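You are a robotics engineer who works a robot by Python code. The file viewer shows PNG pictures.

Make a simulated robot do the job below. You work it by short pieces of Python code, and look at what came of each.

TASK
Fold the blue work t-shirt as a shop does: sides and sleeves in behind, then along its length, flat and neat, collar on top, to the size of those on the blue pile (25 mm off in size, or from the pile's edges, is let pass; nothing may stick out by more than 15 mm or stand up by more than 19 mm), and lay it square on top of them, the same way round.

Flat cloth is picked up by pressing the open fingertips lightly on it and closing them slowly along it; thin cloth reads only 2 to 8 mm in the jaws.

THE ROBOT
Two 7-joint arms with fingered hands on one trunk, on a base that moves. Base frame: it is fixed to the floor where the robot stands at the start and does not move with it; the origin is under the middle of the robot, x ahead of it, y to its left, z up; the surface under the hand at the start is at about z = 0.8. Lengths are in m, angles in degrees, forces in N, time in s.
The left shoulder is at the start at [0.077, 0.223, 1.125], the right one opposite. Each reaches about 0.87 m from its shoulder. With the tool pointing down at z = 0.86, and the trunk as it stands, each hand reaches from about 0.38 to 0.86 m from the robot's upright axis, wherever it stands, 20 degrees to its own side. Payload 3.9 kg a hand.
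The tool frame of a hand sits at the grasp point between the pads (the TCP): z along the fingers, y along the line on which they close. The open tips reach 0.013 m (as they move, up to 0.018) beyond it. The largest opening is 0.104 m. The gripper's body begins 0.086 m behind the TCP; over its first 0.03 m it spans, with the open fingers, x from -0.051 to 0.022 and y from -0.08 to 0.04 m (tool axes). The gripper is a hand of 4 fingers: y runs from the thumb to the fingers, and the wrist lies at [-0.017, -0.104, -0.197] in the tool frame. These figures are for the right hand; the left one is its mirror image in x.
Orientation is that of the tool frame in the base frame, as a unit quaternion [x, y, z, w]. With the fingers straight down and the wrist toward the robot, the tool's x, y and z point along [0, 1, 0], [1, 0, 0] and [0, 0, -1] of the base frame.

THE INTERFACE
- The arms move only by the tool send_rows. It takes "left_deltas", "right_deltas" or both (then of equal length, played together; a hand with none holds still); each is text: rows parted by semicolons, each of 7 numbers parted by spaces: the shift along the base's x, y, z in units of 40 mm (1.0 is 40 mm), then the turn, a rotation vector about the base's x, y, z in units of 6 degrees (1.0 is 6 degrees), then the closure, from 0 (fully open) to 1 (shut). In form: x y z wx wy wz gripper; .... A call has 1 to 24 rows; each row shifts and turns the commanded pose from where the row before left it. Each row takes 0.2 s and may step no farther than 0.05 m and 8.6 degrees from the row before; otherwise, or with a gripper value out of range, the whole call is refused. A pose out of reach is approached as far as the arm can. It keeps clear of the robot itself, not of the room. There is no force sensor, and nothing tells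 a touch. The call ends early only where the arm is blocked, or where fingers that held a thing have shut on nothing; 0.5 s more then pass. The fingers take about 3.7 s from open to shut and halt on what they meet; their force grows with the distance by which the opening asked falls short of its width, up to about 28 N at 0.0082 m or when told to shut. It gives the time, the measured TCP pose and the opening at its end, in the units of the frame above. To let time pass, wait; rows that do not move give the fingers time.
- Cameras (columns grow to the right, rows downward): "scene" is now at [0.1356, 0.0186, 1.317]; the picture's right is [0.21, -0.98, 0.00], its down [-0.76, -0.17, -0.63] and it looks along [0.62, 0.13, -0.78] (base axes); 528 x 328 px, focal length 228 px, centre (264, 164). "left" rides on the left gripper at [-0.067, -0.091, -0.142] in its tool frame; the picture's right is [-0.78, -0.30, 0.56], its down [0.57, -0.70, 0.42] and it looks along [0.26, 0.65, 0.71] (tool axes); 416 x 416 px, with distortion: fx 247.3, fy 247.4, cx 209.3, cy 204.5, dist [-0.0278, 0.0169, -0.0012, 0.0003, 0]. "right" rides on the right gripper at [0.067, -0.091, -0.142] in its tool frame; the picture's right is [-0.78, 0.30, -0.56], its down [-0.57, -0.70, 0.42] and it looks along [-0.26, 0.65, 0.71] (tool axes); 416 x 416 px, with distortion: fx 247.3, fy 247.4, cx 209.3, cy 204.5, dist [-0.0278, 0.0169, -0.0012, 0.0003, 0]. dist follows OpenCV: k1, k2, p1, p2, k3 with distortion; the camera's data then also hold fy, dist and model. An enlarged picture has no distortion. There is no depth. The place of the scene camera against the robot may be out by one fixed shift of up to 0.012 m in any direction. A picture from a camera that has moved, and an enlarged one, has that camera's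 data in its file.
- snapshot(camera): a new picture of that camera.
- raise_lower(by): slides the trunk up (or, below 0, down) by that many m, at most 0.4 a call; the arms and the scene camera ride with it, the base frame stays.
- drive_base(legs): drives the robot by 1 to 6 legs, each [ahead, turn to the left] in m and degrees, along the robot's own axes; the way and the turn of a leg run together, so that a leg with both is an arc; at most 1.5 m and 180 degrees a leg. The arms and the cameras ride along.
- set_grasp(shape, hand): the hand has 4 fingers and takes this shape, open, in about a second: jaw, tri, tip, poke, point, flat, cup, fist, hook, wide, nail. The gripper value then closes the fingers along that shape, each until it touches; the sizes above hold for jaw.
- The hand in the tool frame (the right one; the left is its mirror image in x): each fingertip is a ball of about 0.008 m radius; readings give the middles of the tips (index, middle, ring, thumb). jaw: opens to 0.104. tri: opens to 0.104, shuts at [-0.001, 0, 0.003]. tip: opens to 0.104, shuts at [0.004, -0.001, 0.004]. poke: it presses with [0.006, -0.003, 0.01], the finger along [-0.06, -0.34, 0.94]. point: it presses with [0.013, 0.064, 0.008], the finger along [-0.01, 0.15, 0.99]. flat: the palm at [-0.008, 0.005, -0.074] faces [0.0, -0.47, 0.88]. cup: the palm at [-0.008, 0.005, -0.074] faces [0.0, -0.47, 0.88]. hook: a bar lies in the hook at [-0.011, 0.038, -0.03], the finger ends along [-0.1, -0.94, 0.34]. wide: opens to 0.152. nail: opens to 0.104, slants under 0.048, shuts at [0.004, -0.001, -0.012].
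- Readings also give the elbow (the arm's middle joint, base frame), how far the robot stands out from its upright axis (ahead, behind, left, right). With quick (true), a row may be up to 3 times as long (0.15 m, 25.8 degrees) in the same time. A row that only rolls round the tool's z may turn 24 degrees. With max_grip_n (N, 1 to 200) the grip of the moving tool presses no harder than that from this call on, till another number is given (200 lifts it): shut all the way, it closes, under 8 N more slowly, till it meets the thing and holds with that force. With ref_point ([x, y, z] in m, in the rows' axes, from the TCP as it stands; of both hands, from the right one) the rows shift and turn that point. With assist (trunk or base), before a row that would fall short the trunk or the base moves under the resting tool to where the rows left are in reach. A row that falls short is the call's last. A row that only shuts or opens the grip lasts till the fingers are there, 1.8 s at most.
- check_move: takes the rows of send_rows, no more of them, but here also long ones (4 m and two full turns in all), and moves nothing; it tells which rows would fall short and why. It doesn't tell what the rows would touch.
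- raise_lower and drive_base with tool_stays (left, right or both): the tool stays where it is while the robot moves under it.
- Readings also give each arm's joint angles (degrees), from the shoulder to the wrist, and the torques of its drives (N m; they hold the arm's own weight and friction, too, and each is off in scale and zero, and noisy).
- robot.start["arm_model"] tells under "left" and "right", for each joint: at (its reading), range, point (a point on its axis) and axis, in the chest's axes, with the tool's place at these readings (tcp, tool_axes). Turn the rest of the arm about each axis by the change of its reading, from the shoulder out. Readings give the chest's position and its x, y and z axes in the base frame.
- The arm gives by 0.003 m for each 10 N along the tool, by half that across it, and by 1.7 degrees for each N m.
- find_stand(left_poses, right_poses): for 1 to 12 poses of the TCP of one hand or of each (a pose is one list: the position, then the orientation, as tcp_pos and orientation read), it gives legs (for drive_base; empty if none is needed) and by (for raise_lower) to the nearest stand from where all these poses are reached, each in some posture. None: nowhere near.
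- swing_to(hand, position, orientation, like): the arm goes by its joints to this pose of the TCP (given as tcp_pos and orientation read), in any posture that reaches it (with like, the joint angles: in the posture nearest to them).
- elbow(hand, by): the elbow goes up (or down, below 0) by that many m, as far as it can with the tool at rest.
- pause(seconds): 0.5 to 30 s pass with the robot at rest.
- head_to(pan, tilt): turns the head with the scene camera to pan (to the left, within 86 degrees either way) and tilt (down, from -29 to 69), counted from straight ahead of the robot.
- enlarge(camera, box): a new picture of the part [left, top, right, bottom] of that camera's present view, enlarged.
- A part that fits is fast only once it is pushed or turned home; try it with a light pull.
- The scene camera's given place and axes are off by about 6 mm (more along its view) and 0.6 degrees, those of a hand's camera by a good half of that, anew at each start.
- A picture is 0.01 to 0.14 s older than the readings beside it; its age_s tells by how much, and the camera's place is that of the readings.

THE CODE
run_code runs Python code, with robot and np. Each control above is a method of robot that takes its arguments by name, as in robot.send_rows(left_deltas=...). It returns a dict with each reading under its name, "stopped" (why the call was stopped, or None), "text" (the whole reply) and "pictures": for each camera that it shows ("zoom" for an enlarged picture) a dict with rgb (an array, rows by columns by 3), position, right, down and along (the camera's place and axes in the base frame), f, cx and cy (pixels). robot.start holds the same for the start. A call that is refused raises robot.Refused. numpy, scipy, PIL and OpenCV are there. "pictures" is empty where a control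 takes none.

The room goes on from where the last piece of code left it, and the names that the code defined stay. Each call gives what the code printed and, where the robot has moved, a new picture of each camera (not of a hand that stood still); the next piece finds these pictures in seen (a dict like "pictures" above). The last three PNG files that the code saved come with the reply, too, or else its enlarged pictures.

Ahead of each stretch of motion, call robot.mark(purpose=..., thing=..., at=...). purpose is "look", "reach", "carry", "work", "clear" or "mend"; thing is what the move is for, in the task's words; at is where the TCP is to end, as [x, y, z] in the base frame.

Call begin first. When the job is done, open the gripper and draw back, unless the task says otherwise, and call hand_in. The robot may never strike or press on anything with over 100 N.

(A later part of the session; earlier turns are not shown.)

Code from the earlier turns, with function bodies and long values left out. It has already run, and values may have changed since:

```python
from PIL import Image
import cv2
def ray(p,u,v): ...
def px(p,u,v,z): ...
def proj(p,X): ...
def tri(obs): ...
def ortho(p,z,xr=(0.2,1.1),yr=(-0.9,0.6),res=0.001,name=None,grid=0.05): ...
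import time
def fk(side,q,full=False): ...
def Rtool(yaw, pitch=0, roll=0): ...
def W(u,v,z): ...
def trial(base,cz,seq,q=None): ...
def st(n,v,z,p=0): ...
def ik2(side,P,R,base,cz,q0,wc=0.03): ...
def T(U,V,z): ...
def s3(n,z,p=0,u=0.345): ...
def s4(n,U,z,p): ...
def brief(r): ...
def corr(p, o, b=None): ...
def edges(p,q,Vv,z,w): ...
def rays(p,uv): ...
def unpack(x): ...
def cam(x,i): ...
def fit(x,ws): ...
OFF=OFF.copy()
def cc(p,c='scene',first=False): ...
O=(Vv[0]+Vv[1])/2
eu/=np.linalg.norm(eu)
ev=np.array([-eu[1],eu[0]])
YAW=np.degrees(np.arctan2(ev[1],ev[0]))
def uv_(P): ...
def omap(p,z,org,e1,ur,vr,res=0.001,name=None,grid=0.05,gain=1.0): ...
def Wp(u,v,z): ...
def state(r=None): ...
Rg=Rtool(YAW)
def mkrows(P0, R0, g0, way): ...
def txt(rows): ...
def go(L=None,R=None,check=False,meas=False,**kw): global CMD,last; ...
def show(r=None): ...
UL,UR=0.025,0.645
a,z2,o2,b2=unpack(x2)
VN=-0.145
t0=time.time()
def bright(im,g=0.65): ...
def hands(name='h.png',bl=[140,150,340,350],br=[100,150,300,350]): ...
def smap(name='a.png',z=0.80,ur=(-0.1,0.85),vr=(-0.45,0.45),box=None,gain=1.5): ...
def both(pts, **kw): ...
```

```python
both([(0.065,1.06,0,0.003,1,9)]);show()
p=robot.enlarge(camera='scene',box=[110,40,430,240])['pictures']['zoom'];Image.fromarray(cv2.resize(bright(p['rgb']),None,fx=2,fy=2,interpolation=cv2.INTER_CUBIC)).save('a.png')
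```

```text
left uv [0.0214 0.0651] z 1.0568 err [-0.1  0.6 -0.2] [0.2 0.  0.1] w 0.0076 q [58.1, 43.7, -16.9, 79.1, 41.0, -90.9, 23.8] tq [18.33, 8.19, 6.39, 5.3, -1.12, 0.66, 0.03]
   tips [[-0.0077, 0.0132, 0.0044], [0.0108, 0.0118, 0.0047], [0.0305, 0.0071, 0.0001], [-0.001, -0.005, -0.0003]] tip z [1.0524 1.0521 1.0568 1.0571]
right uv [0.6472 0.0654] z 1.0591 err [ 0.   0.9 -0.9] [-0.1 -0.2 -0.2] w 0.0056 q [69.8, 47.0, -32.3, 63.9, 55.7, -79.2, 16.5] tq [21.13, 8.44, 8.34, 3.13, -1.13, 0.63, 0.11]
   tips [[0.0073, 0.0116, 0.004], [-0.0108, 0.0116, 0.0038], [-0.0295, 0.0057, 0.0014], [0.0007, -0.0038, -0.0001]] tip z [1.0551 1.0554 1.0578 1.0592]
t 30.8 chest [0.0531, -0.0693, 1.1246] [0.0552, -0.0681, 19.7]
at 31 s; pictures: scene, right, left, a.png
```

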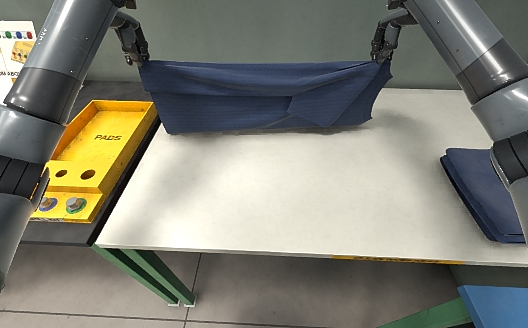

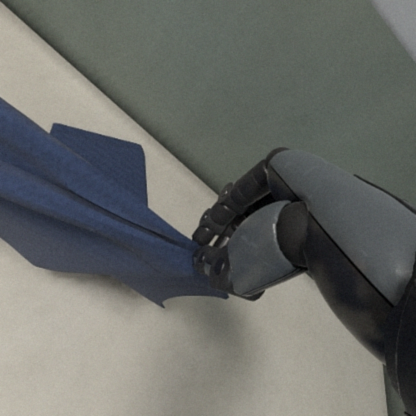

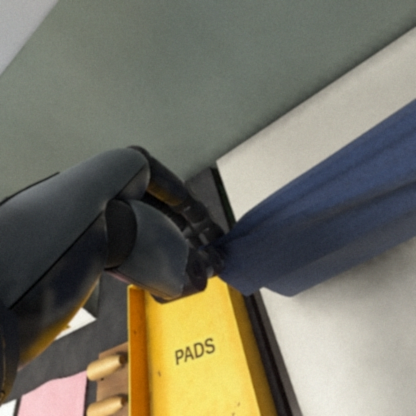

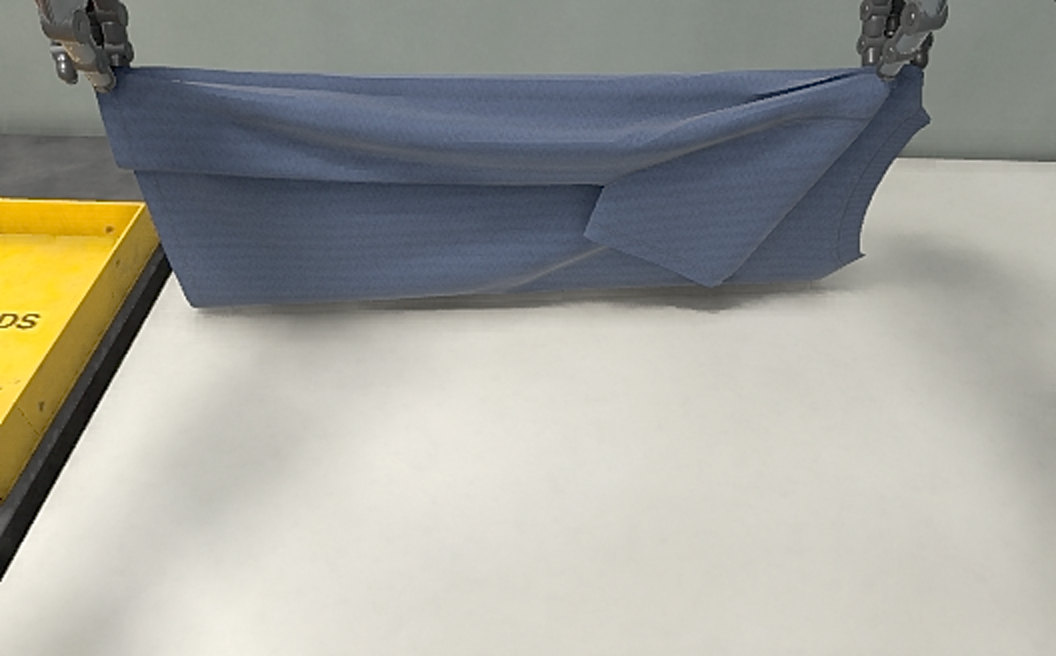

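```python
pts=[(0.02,1.035,3,0.003,1,3),(-0.05,0.975,8,0.003,1,4),(-0.12,0.895,15,0.003,1,5),(-0.165,0.845,22,0.003,1,4),(-0.195,0.826,25,0.003,1,3)]
both(pts,check=True)
both(pts);show()
p=smap();hands(bl=[100,100,400,400],br=[16,100,316,400]);
```

```text
every row is in reach
left fingertips at the last pose, as now bent (base frame): [[0.401, 0.367, 0.826], [0.393, 0.384, 0.825], [0.379, 0.399, 0.827], [0.382, 0.366, 0.822]]
right fingertips at the last pose, as now bent (base frame): [[0.646, -0.192, 0.827], [0.654, -0.209, 0.827], [0.656, -0.229, 0.827], [0.635, -0.204, 0.824]]
left uv [ 0.0203 -0.1953] z 0.8239 err [-0.9  1.4  0.9] [-0.3  0.2  0.1] w 0.0056 q [-29.7, 32.1, -9.1, 136.8, -7.2, -44.4, 36.9] tq [2.64, 4.02, 4.2, 8.49, -1.1, 0.8, 0.04]
   tips [[-0.0071, 0.0142, 0.0044], [0.0111, 0.0121, 0.0048], [0.0305, 0.0062, 0.0002], [-0.0002, -0.0046, 0.0]] tip z [0.8258 0.8245 0.8262 0.822 ]
right uv [ 0.6472 -0.1941] z 0.8253 err [ 0.5  1.1 -0.7] [-0.2 -0.1 -0.4] w 0.0044 q [-23.2, 50.9, -7.4, 128.7, 5.8, -35.1, 42.5] tq [4.35, 6.3, 7.89, 5.34, -1.01, 0.7, 0.1]
   tips [[0.0073, 0.0116, 0.004], [-0.0112, 0.0118, 0.0053], [-0.0294, 0.0053, 0.0009], [0.0011, -0.0045, 0.0008]] tip z [0.8266 0.8255 0.8269 0.8227]
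t 36.5 chest [0.0531, -0.0694, 1.1238] [0.0552, -0.0681, 19.7]
at 37 s; pictures: scene, right, left, a.png, h.png
```

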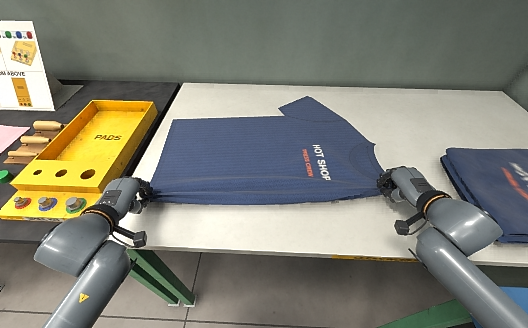

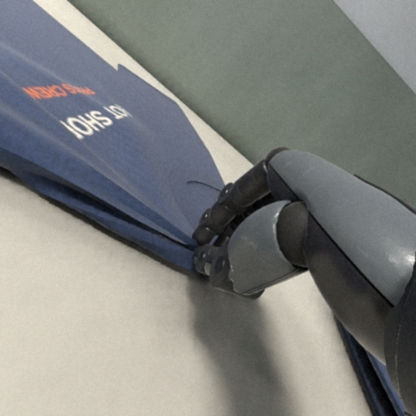

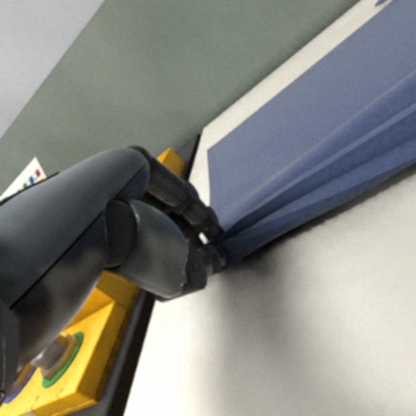

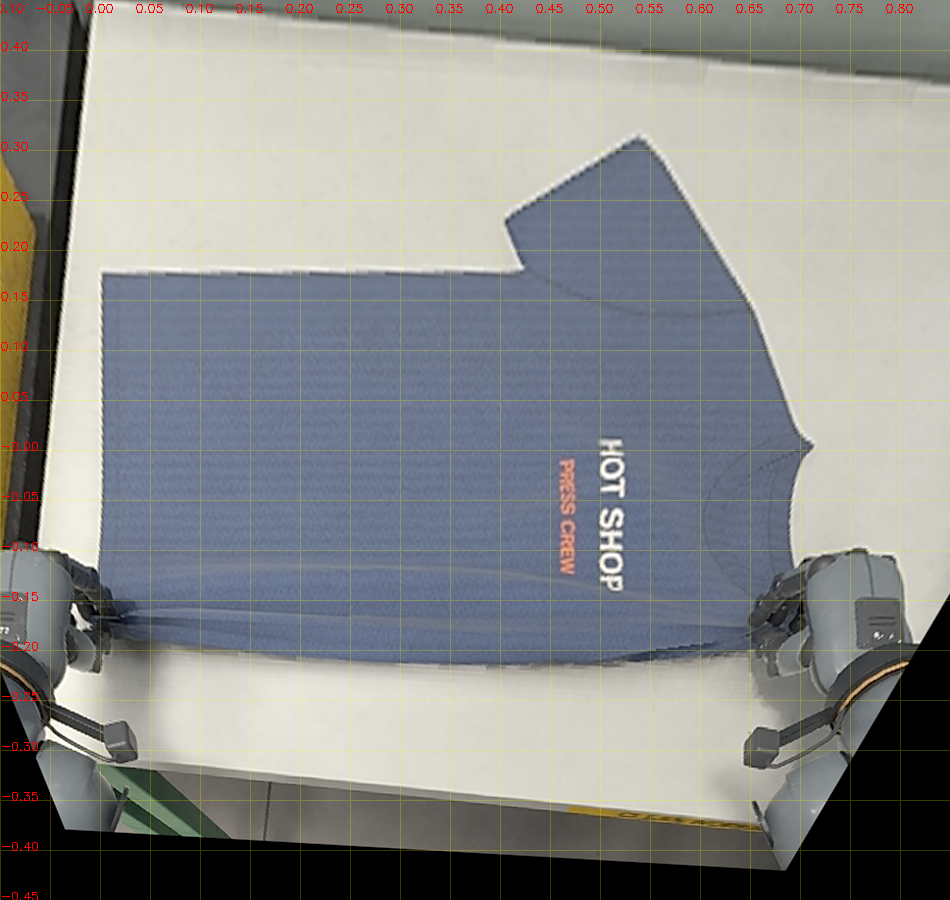

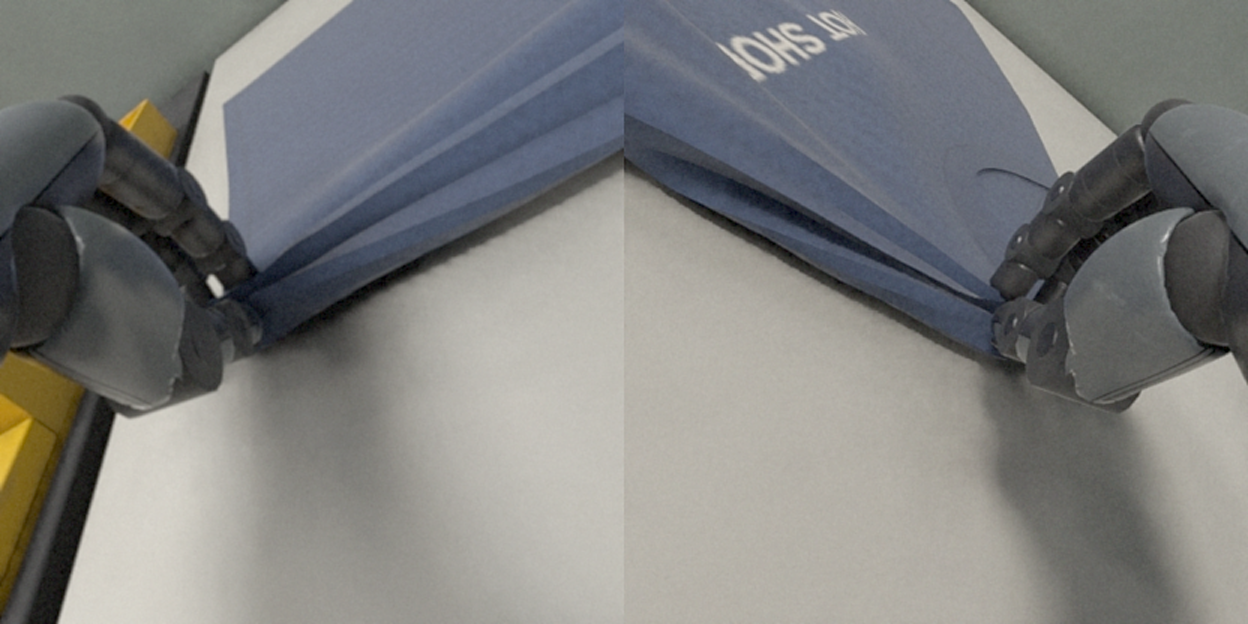

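```python
robot.mark(purpose='clear',thing='the blue work t-shirt: let go of the near fold',at=[float(v) for v in Wp(UR,-0.19,0.89)])
both([(-0.198,0.827,23,0.003,0.8,3),(-0.203,0.832,18,0.003,0.4,6),(-0.203,0.845,15,0.003,0.35,2),(-0.19,0.90,8,0.003,0.35,3)]);show()
p=smap();hands(bl=[100,100,400,400],br=[16,100,316,400]);
```

```text
left uv [ 0.0203 -0.1904] z 0.8972 err [-1.1  1.4  0.2] [ 0.   0.1 -0.1] w 0.068 q [-11.3, 46.6, -0.9, 143.6, 23.6, -79.7, 37.7] tq [6.34, 6.16, 5.72, 5.39, -0.99, 0.68, 0.07]
   tips [[-0.0112, 0.041, 0.0039], [0.0112, 0.0418, 0.0043], [0.0333, 0.0419, 0.0007], [-0.0005, -0.0434, 0.0032]] tip z [0.8989 0.8987 0.9023 0.8881]
right uv [ 0.6466 -0.1892] z 0.899 err [ 0.2  1.6 -1. ] [-0.3 -0.2 -0.3] w 0.0664 q [-9.9, 73.6, -1.3, 134.4, 41.4, -58.2, 43.6] tq [6.71, 8.23, 9.9, 1.77, -1.24, 0.7, 0.06]
   tips [[0.0105, 0.0413, 0.0037], [-0.0113, 0.0405, 0.0034], [-0.0325, 0.0408, 0.0011], [0.0004, -0.0424, 0.0035]] tip z [0.9011 0.9014 0.9038 0.8896]
t 39.8 chest [0.053, -0.0694, 1.1233] [0.0552, -0.0681, 19.7]
at 40 s; pictures: scene, right, left, a.png, h.png
```

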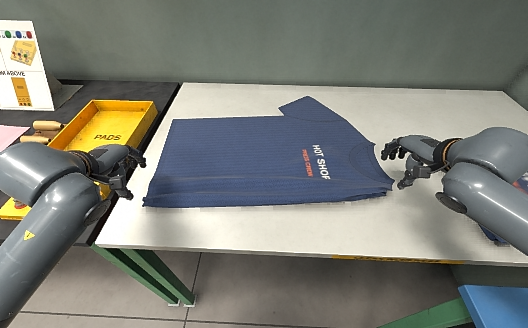

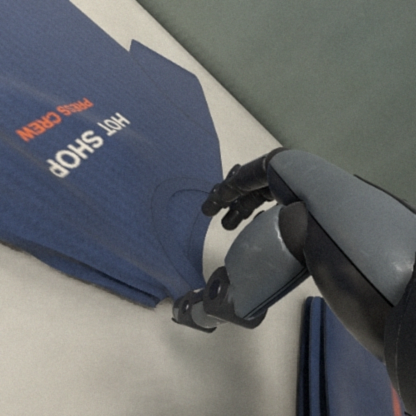

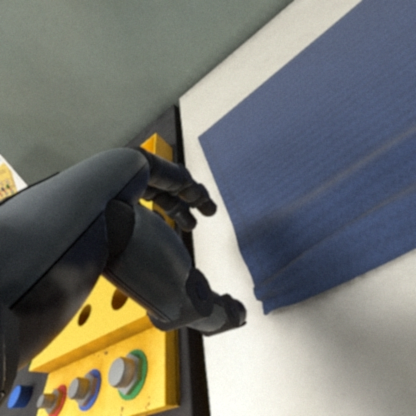

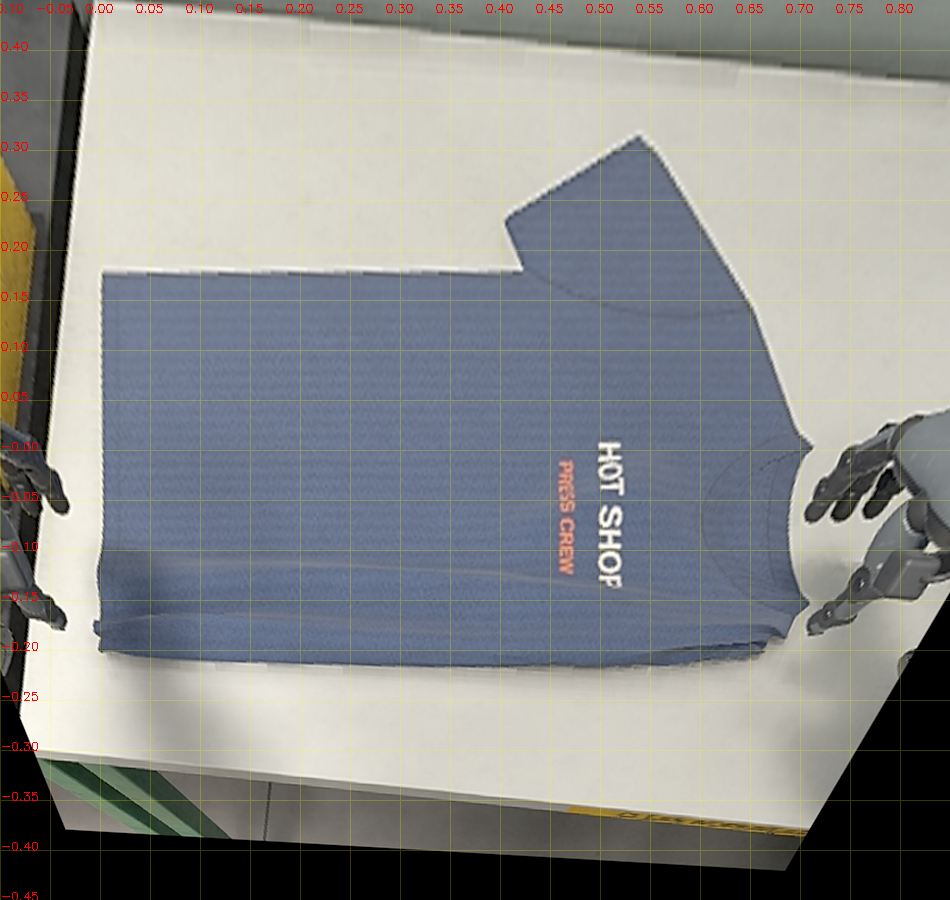

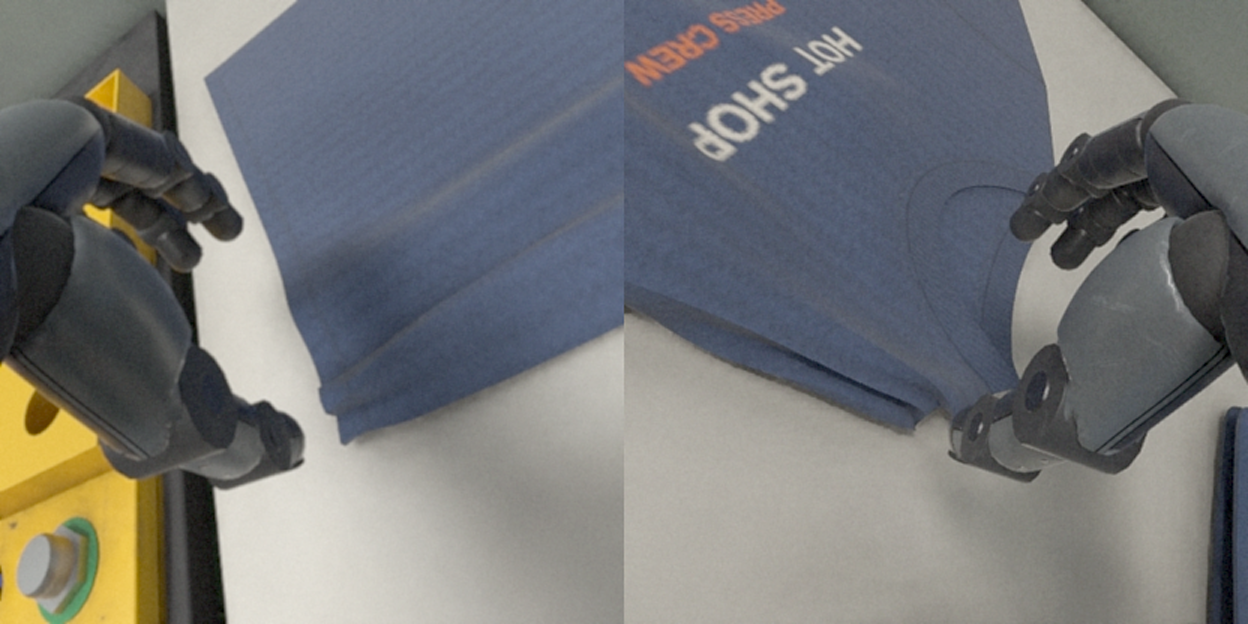

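```python
def zz(camn,box,g=0.6,k=1.5):
    p=robot.enlarge(camera=camn,box=box)['pictures']['zoom'];return p,cv2.resize(bright(p['rgb'],g),None,fx=k,fy=k,interpolation=cv2.INTER_CUBIC)
pa,a=zz('scene',[130,165,218,220]);pb,b_=zz('scene',[315,160,403,215])
Image.fromarray(np.hstack([a,b_])).save('a.png')
pc,a=zz('left',[220,240,310,330]);pd_,b_=zz('right',[90,235,190,335])
Image.fromarray(np.hstack([a,b_])).save('b.png')
```

```text
at 40 s; pictures: a.png, b.png
```

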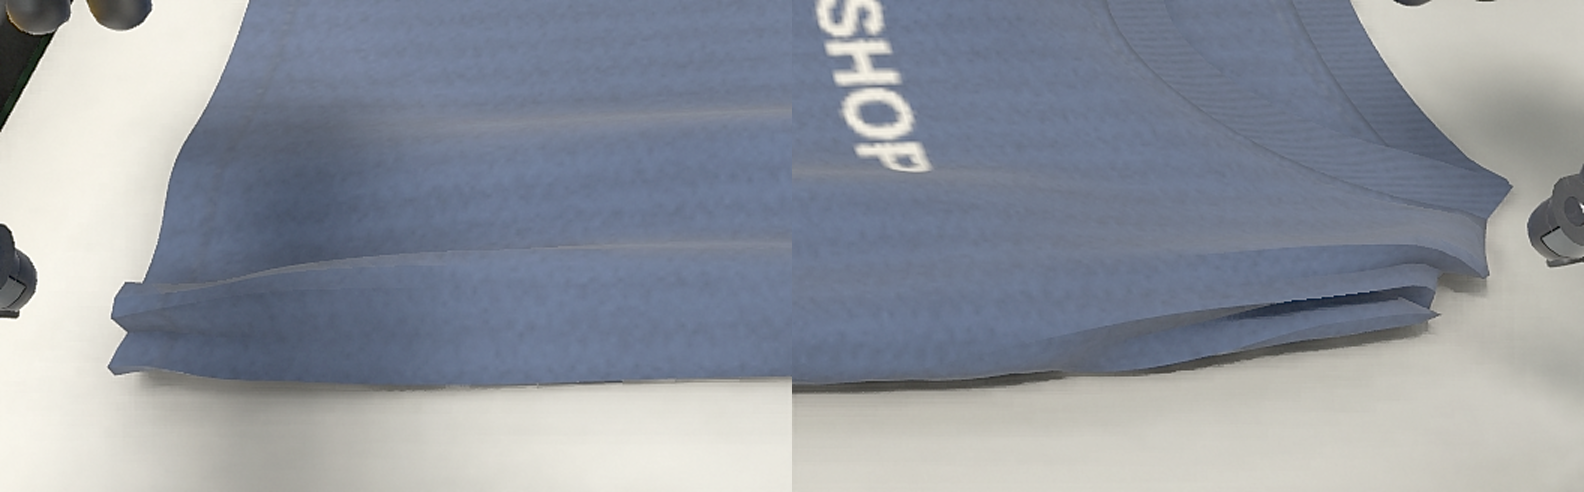

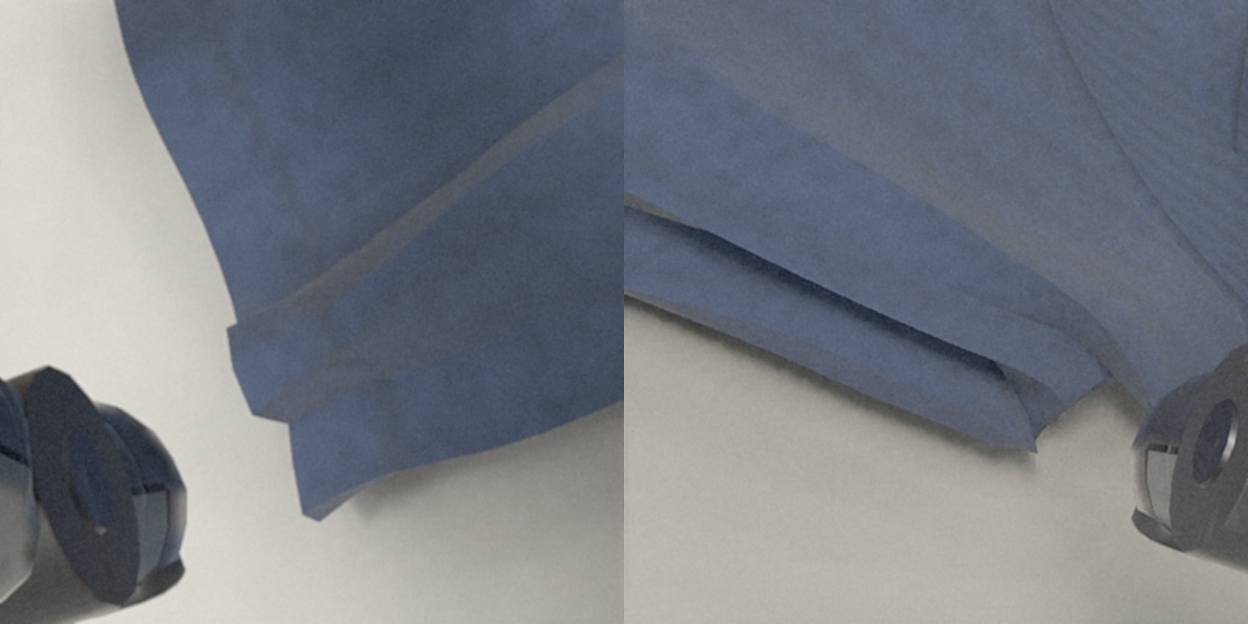

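```python
def t2(obs):
    X,e=tri(obs);return np.r_[uv_(X)[0],X[2]].round(4),e
for oo in (OFF,o2):
    A_,B_,C_,D_=corr(pa,oo[0]),corr(pb,oo[0]),corr(pc,oo[2]),corr(pd_,oo[1])
    k=1.5
    print(t2([(A_,125/k,283/k),(C_,228/k,327/k)]),t2([(A_,111/k,317/k),(C_,253/k,413/k)]),t2([(A_,108/k,369/k),(C_,303/k,514/k)]))
    print(t2([(B_,(1438-792)/k,315/k),(D_,(1037-624)/k,452/k)]),t2([(B_,(1400-792)/k,298/k),(D_,(1003-624)/k,375/k)]),t2([(B_,(1440-792)/k,268/k),(D_,(1105-624)/k,378/k)]))
    Lq=corr(seen['left'],oo[2]);print('far hem',t2([(corr(seen['scene'],oo[0]),173,119.5),(Lq,198,137)]))
```

```text
(array([ 0.0059, -0.1846,  0.8212]), [array([-0.5,  0.7]), array([ 0.1, -1.8])]) (array([ 0.0052, -0.1968,  0.8215]), [array([-1.3,  1.2]), array([ 0.6, -3.6])]) (array([ 0.0021, -0.2059,  0.8086]), [array([-1.1,  0.8]), array([ 0.8, -2.7])])
(array([ 0.6602, -0.2047,  0.8053]), [array([-0.4, -0.4]), array([0.1, 1.1])]) (array([ 0.6501, -0.1981,  0.8066]), [array([-1.2, -1.5]), array([-0.2,  3.8])]) (array([ 0.6637, -0.1921,  0.8119]), [array([0. , 0.1]), array([ 0. , -0.1])])
far hem (array([0.0059, 0.166 , 0.8078]), [array([-0.1, -0.1]), array([0.3, 0. ])])
(array([ 0.0145, -0.1986,  0.8378]), [array([-2.4,  3.3]), array([ 0. , -9.1])]) (array([ 0.0143, -0.2105,  0.8388]), [array([-3.1,  3.1]), array([ 1.4, -9.7])]) (array([ 0.0107, -0.2182,  0.8253]), [array([-2.5,  2. ]), array([ 1.8, -6.7])])
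(array([ 0.6548, -0.2107,  0.8129]), [array([1. , 0.9]), array([-0.1, -2.7])]) (array([ 0.6453, -0.2038,  0.8132]), [array([0.1, 0.1]), array([ 0. , -0.3])]) (array([ 0.6582, -0.1985,  0.8193]), [array([1.4, 1.6]), array([ 0.1, -4.2])])
far hem (array([0.0072, 0.162 , 0.8085]), [array([0.2, 0.1]), array([-0.4, -0. ])])
at 40 s; pictures: none, as the robot has not moved
```

```python
def onv(p,u,v_,vv):
    o,dd=ray(p,u,v_);t=(vv-(o[:2]-O)@ev)/(dd[:2]@ev);X=o+t*dd;return np.r_[uv_(X)[0],X[2]]
print('sleeve tip when hanging',onv(cc(seen['scene']),328,127,0.05),onv(cc(seen['scene']),328,127,0.03))
VF=0.068
robot.mark(purpose='reach',thing='the blue work t-shirt, far fold line at hem and shoulder',at=[float(v) for v in Wp(UR,VF,0.815)])
pts=[(-0.04,0.89,2,0,0.5,4),(0.05,0.855,0,0,0.55,3),(VF,0.826,0,0,0.55,2),(VF,0.817,0,0,0.55,2)]
both(pts+[(VF-0.022,0.815,0,0,1,1),(-0.2,1.05,-5,0.003,1,6),(0.05,0.826,-10,0.003,1,6)],check=True)
both(pts);show()
```

```text
sleeve tip when hanging [0.5517 0.05   0.8425] [0.5431 0.03   0.8589]
every row is in reach
left fingertips at the last pose, as now bent (base frame): [[0.65, 0.474, 0.813], [0.642, 0.495, 0.812], [0.634, 0.515, 0.815], [0.571, 0.451, 0.828]]
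right fingertips at the last pose, as now bent (base frame): [[0.894, -0.079, 0.814], [0.903, -0.099, 0.815], [0.912, -0.119, 0.818], [0.824, -0.122, 0.83]]
left uv [0.0231 0.0672] z 0.8142 err [-1.5  1.4  0.2] [-0.3  0.   0.2] w 0.0464 q [37.8, 37.2, -23.6, 75.2, 31.7, -65.3, 26.4] tq [16.66, 6.67, 6.34, 6.55, -1.03, 0.77, 0.06]
   tips [[-0.0098, 0.0304, 0.0043], [0.0108, 0.0313, 0.0043], [0.0318, 0.031, 0.0011], [-0.0002, -0.0319, 0.0031]] tip z [0.8099 0.8098 0.8129 0.8112]
right uv [0.6434 0.0692] z 0.8172 err [0.5 2.  0.2] [-0.3 -0.2 -0.1] w 0.0468 q [51.8, 40.4, -40.2, 60.1, 48.6, -54.7, 19.0] tq [18.78, 7.16, 7.18, 3.08, -0.78, 0.42, 0.09]
   tips [[0.0099, 0.0316, 0.0047], [-0.0102, 0.0305, 0.0038], [-0.0325, 0.0313, 0.0013], [0.0001, -0.032, 0.0027]] tip z [0.8125 0.8135 0.8161 0.8144]
t 42.5 chest [0.0525, -0.0693, 1.1233] [0.0552, -0.0681, 19.7]
at 42 s; pictures: scene, right, left
```

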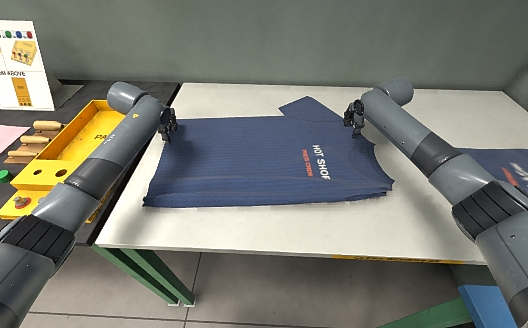

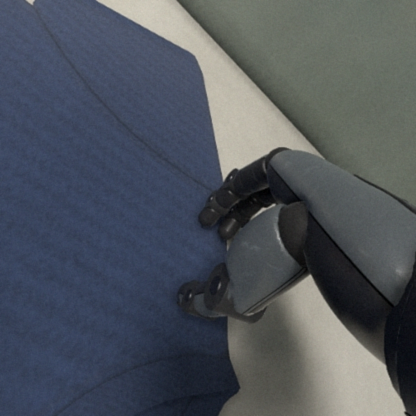

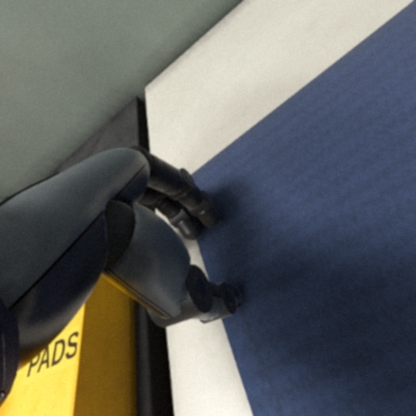

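```python
go([(Wp(UL,VF,0.8105),Rg,0.55,1)],[(Wp(UR,VF,0.8145),Rg,0.55,1)]);show()
```

```text
left uv [0.023  0.0674] z 0.8114 err [-1.4  1.6  0.9] [-0.2 -0.   0.2] w 0.0464 q [37.7, 37.0, -23.7, 74.7, 31.5, -64.8, 26.4] tq [16.81, 6.34, 5.82, 5.88, -0.86, 0.57, 0.08]
   tips [[-0.0098, 0.0304, 0.0043], [0.0108, 0.0313, 0.0043], [0.0318, 0.031, 0.0011], [-0.0002, -0.0319, 0.0031]] tip z [0.8071 0.8071 0.8102 0.8083]
right uv [0.6434 0.0692] z 0.8166 err [0.5 2.  2.1] [-0.2 -0.5 -0.1] w 0.0476 q [51.7, 40.3, -40.2, 60.0, 48.4, -54.3, 19.1] tq [16.71, 6.79, 6.34, 2.69, -0.7, 0.3, 0.09]
   tips [[0.0099, 0.0316, 0.0047], [-0.0102, 0.0305, 0.0038], [-0.0325, 0.0313, 0.0013], [0.0003, -0.033, 0.0025]] tip z [0.8121 0.8131 0.8158 0.8139]
t 44.0 chest [0.052, -0.0697, 1.1232] [0.0552, -0.0681, 19.7]
at 44 s; pictures: scene
```

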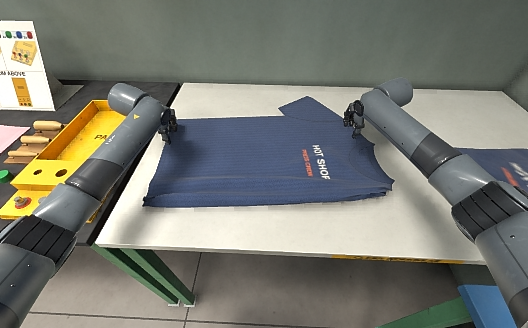

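```python
robot.mark(purpose='work',thing='the blue work t-shirt: pinch the far fold line',at=[float(v) for v in Wp(UR,VF-0.02,0.815)])
go([(Wp(UL,VF,0.8093),Rg,0.55,1),(Wp(UL,VF-0.02,0.8095),Rg,1,12),(Wp(UL,VF-0.02,0.8095),Rg,1,2)],[(Wp(UR,VF,0.8145),Rg,0.55,1),(Wp(UR,VF-0.02,0.8145),Rg,1,12),(Wp(UR,VF-0.02,0.8145),Rg,1,2)]);show()
p=smap();hands();
```

```text
left uv [0.0245 0.0486] z 0.8112 err [0.3 0.7 1.7] [-0.1 -0.2  0.2] w 0.0064 q [33.9, 38.1, -22.6, 80.8, 30.5, -66.5, 28.0] tq [13.6, 6.59, 5.37, 4.76, -0.71, 0.02, -0.08]
   tips [[-0.0074, 0.0128, 0.0037], [0.0104, 0.0122, 0.0034], [0.0303, 0.0078, 0.0003], [0.0002, -0.0025, -0.0008]] tip z [0.8076 0.8078 0.8108 0.812 ]
right uv [0.6437 0.0496] z 0.8167 err [0.9 1.8 2.2] [-0.1 -0.5 -0.1] w 0.0072 q [47.2, 43.6, -38.8, 68.3, 46.9, -56.0, 22.2] tq [15.71, 7.77, 6.83, 1.87, -0.81, -0.13, -0.02]
   tips [[0.0084, 0.012, 0.0036], [-0.0115, 0.0108, 0.003], [-0.0296, 0.0075, 0.0015], [0.0009, -0.0033, -0.0009]] tip z [0.8132 0.8138 0.8154 0.8176]
t 47.5 chest [0.0521, -0.0698, 1.1232] [0.0552, -0.0681, 19.7]
at 47 s; pictures: scene, right, left, a.png, h.png
```

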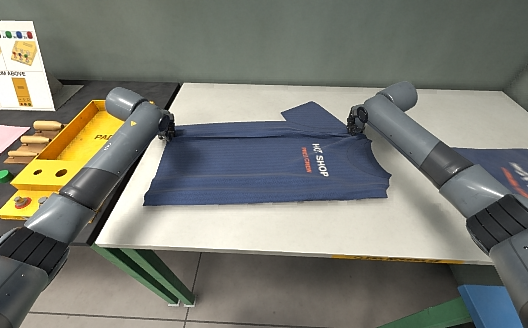

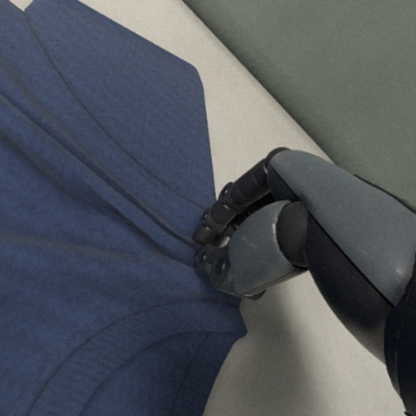

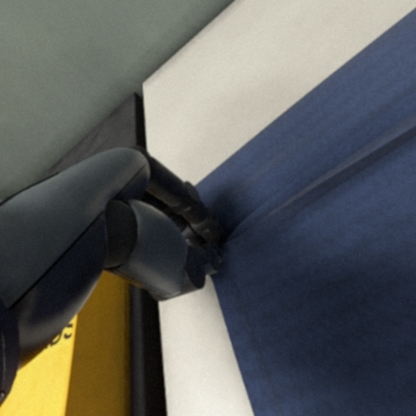

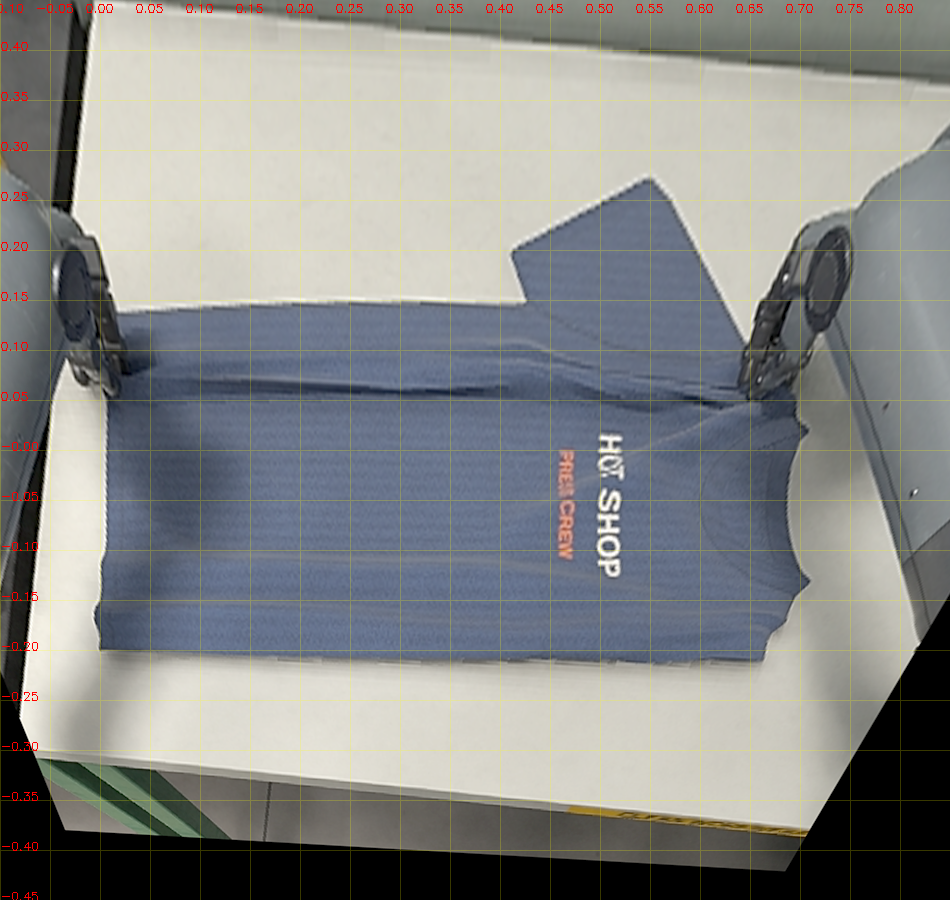

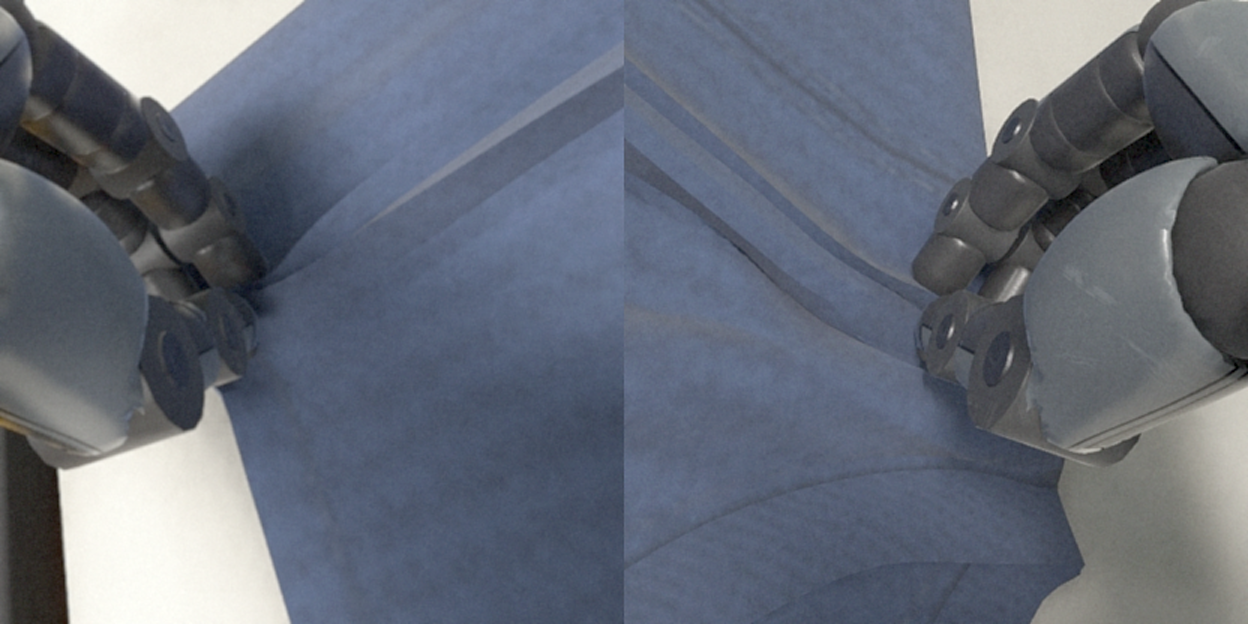

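```python
robot.mark(purpose='work',thing='the blue work t-shirt: fold the far side and sleeve in behind',at=[float(v) for v in Wp(UR,-0.18,1.04)])
both([(0.043,0.83,0,0.001,1,2),(-0.02,0.90,-1,0.002,1,4)]);show()
hands(bl=[100,100,400,400],br=[16,100,316,400]);
```

```text
STOPPED stopped in row 6 (right hand): the held thing left the tool; the commanded pose is now the measured one
left uv [ 0.0227 -0.0194] z 0.8952 err [0. 0. 0.] [0. 0. 0.] w 0.002 q [27.5, 45.6, -15.4, 103.8, 35.1, -82.7, 32.5] tq [14.54, 7.28, 7.32, 5.37, -1.13, 0.67, 0.04]
   tips [[-0.0072, 0.0122, 0.004], [0.0114, 0.0111, 0.0043], [0.0299, 0.0035, 0.0012], [-0.0008, -0.0008, 0.0003]] tip z [0.8909 0.8907 0.8939 0.8949]
right uv [ 0.6467 -0.0191] z 0.898 err [0. 0. 0.] [0. 0. 0.] w 0.0 q [40.0, 57.2, -31.3, 93.8, 51.0, -69.0, 29.5] tq [17.37, 8.09, 10.62, 2.62, -1.09, 0.68, 0.08]
   tips [[0.0078, 0.0076, 0.0039], [-0.0108, 0.0057, 0.0041], [-0.0296, 0.0041, 0.0003], [-0.0004, -0.0024, 0.0016]] tip z [0.8939 0.8939 0.8979 0.8964]
t 49.8 chest [0.0536, -0.0693, 1.1234] [0.0552, -0.0681, 19.7]
at 50 s; pictures: scene, right, left, h.png
```

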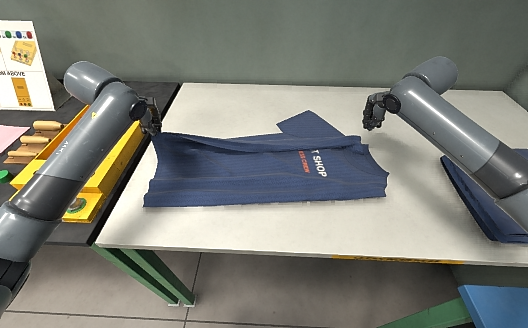

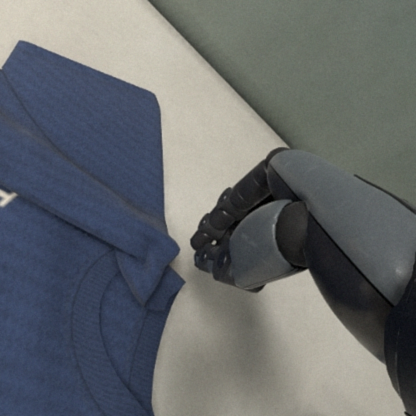

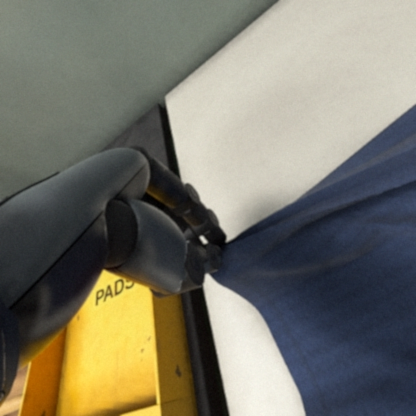

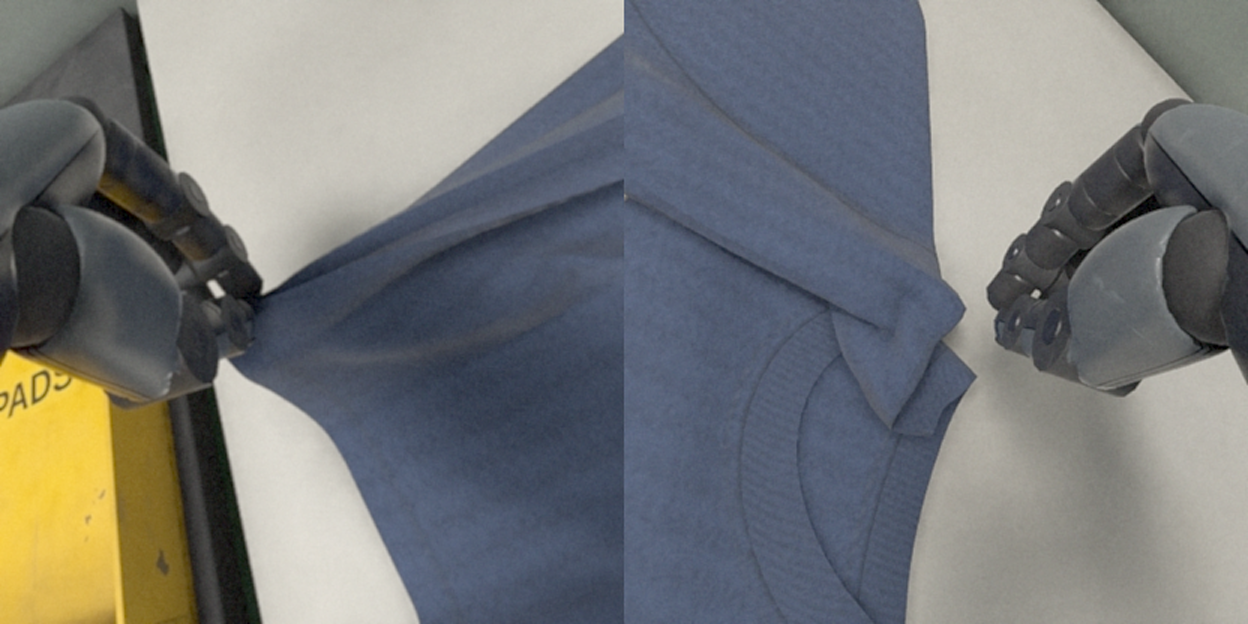

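```python
p=smap()
pb,b_=zz('scene',[270,95,400,210],k=2);Image.fromarray(b_).save('b.png')
pr=robot.enlarge(camera='right',box=[0,30,300,416])['pictures']['zoom']
omap(cc(seen['right'],'right'),0.803,O,eu,(0.35,0.8),(-0.2,0.3),res=0.0006,name='c.png',gain=1.7);
```

```text
at 50 s; pictures: a.png, b.png, c.png
```

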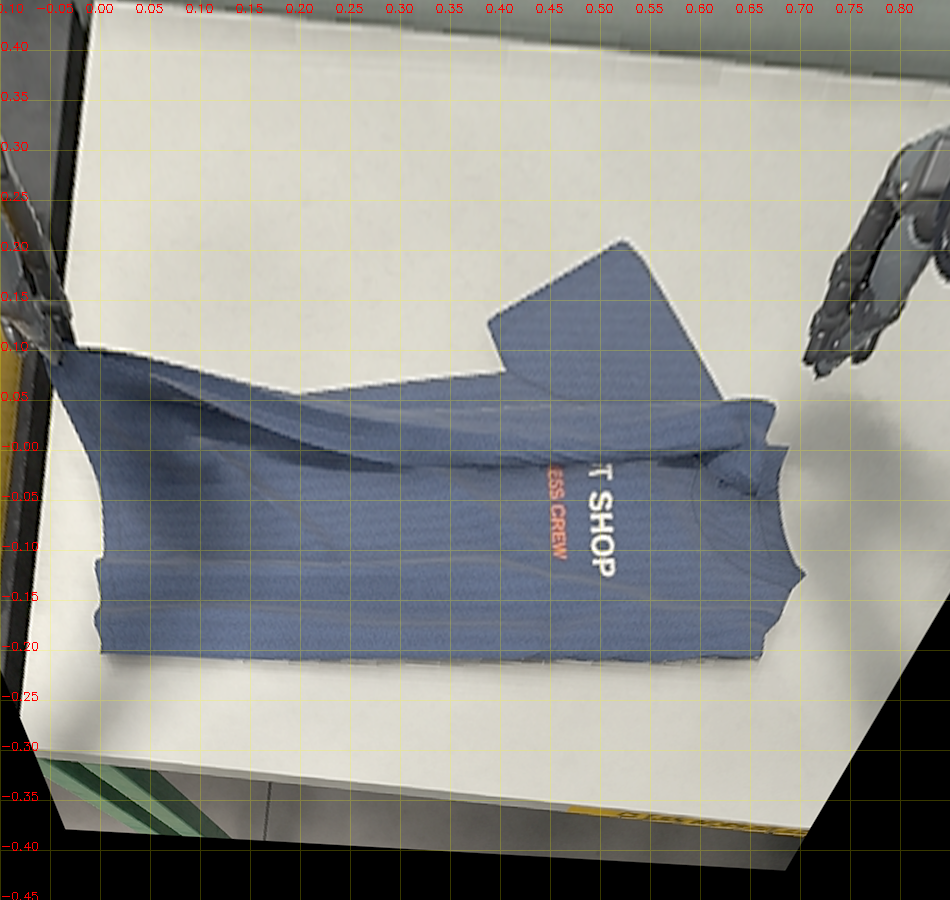

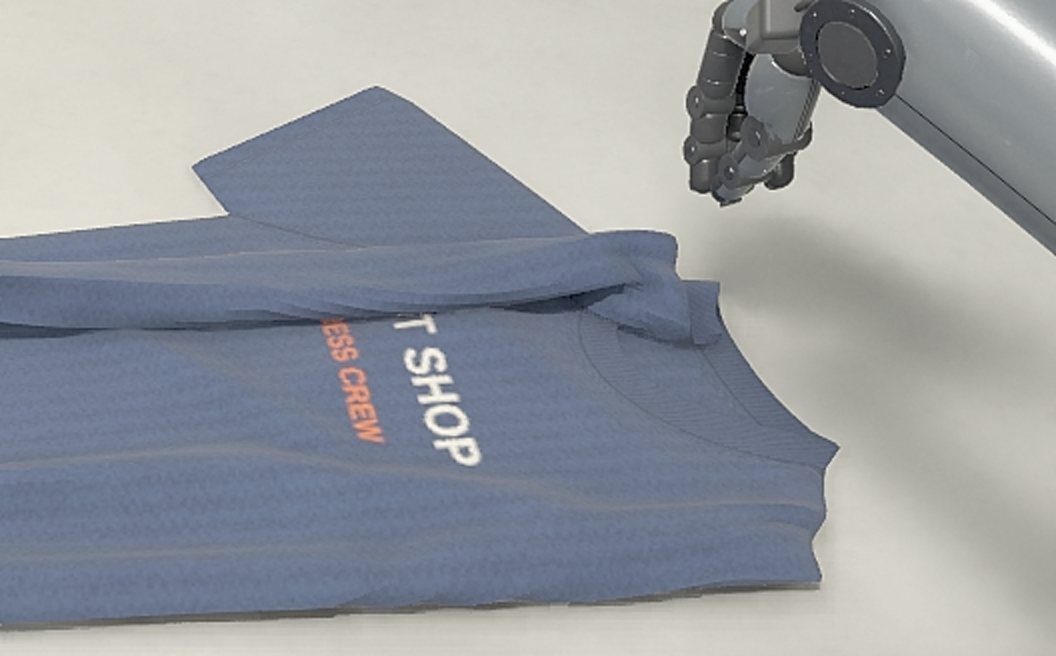

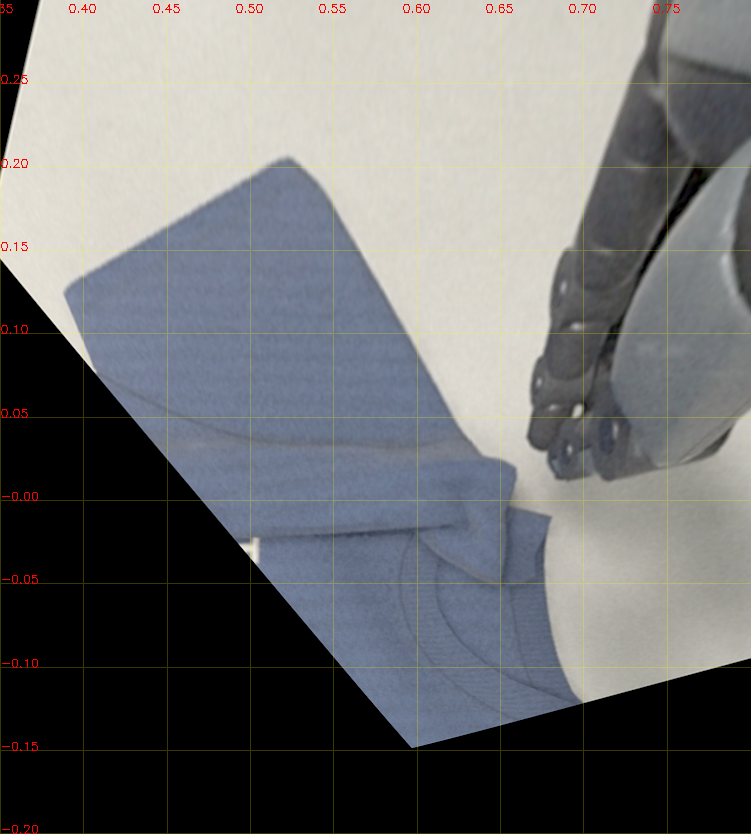

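```python
G={'left':1.,'right':1.}
robot.mark(purpose='mend',thing='the blue work t-shirt: lay the far side flat again after the slip',at=[float(v) for v in Wp(0.598,0.062,0.815)])
go([(Wp(0.024,-0.028,0.865),Rg,1,3),(Wp(0.024,-0.04,0.826),Rg,1,4)],[(Wp(0.61,0.045,0.865),Rg,1,3),(Wp(0.598,0.062,0.828),Rg,1,4)]);show()
p=smap();hands(bl=[100,100,400,400],br=[16,100,316,400]);
```

```text
left uv [ 0.024  -0.0402] z 0.827 err [-0.2 -0.   1. ] [-0.1  0.1  0.3] w 0.002 q [18.3, 43.7, -17.2, 105.6, 29.0, -74.5, 33.8] tq [13.03, 7.46, 6.88, 6.15, -1.06, 0.63, 0.06]
   tips [[-0.0072, 0.0122, 0.004], [0.0114, 0.0111, 0.0043], [0.0299, 0.0035, 0.0012], [-0.0008, -0.0008, 0.0003]] tip z [0.823  0.8227 0.8258 0.8267]
right uv [0.5991 0.061 ] z 0.8285 err [-0.5 -1.4  0.5] [ 0.1  0.2 -0.1] w 0.0 q [50.5, 40.0, -40.6, 68.0, 44.7, -58.7, 26.5] tq [20.45, 6.68, 8.65, 3.39, -1.01, 0.7, 0.07]
   tips [[0.0072, 0.0073, 0.0047], [-0.011, 0.005, 0.0037], [-0.0296, 0.0041, 0.0003], [-0.0012, -0.0039, 0.0017]] tip z [0.8238 0.8248 0.8281 0.8268]
t 52.9 chest [0.0532, -0.0694, 1.1234] [0.0552, -0.0681, 19.7]
at 53 s; pictures: scene, right, left, a.png, h.png
```

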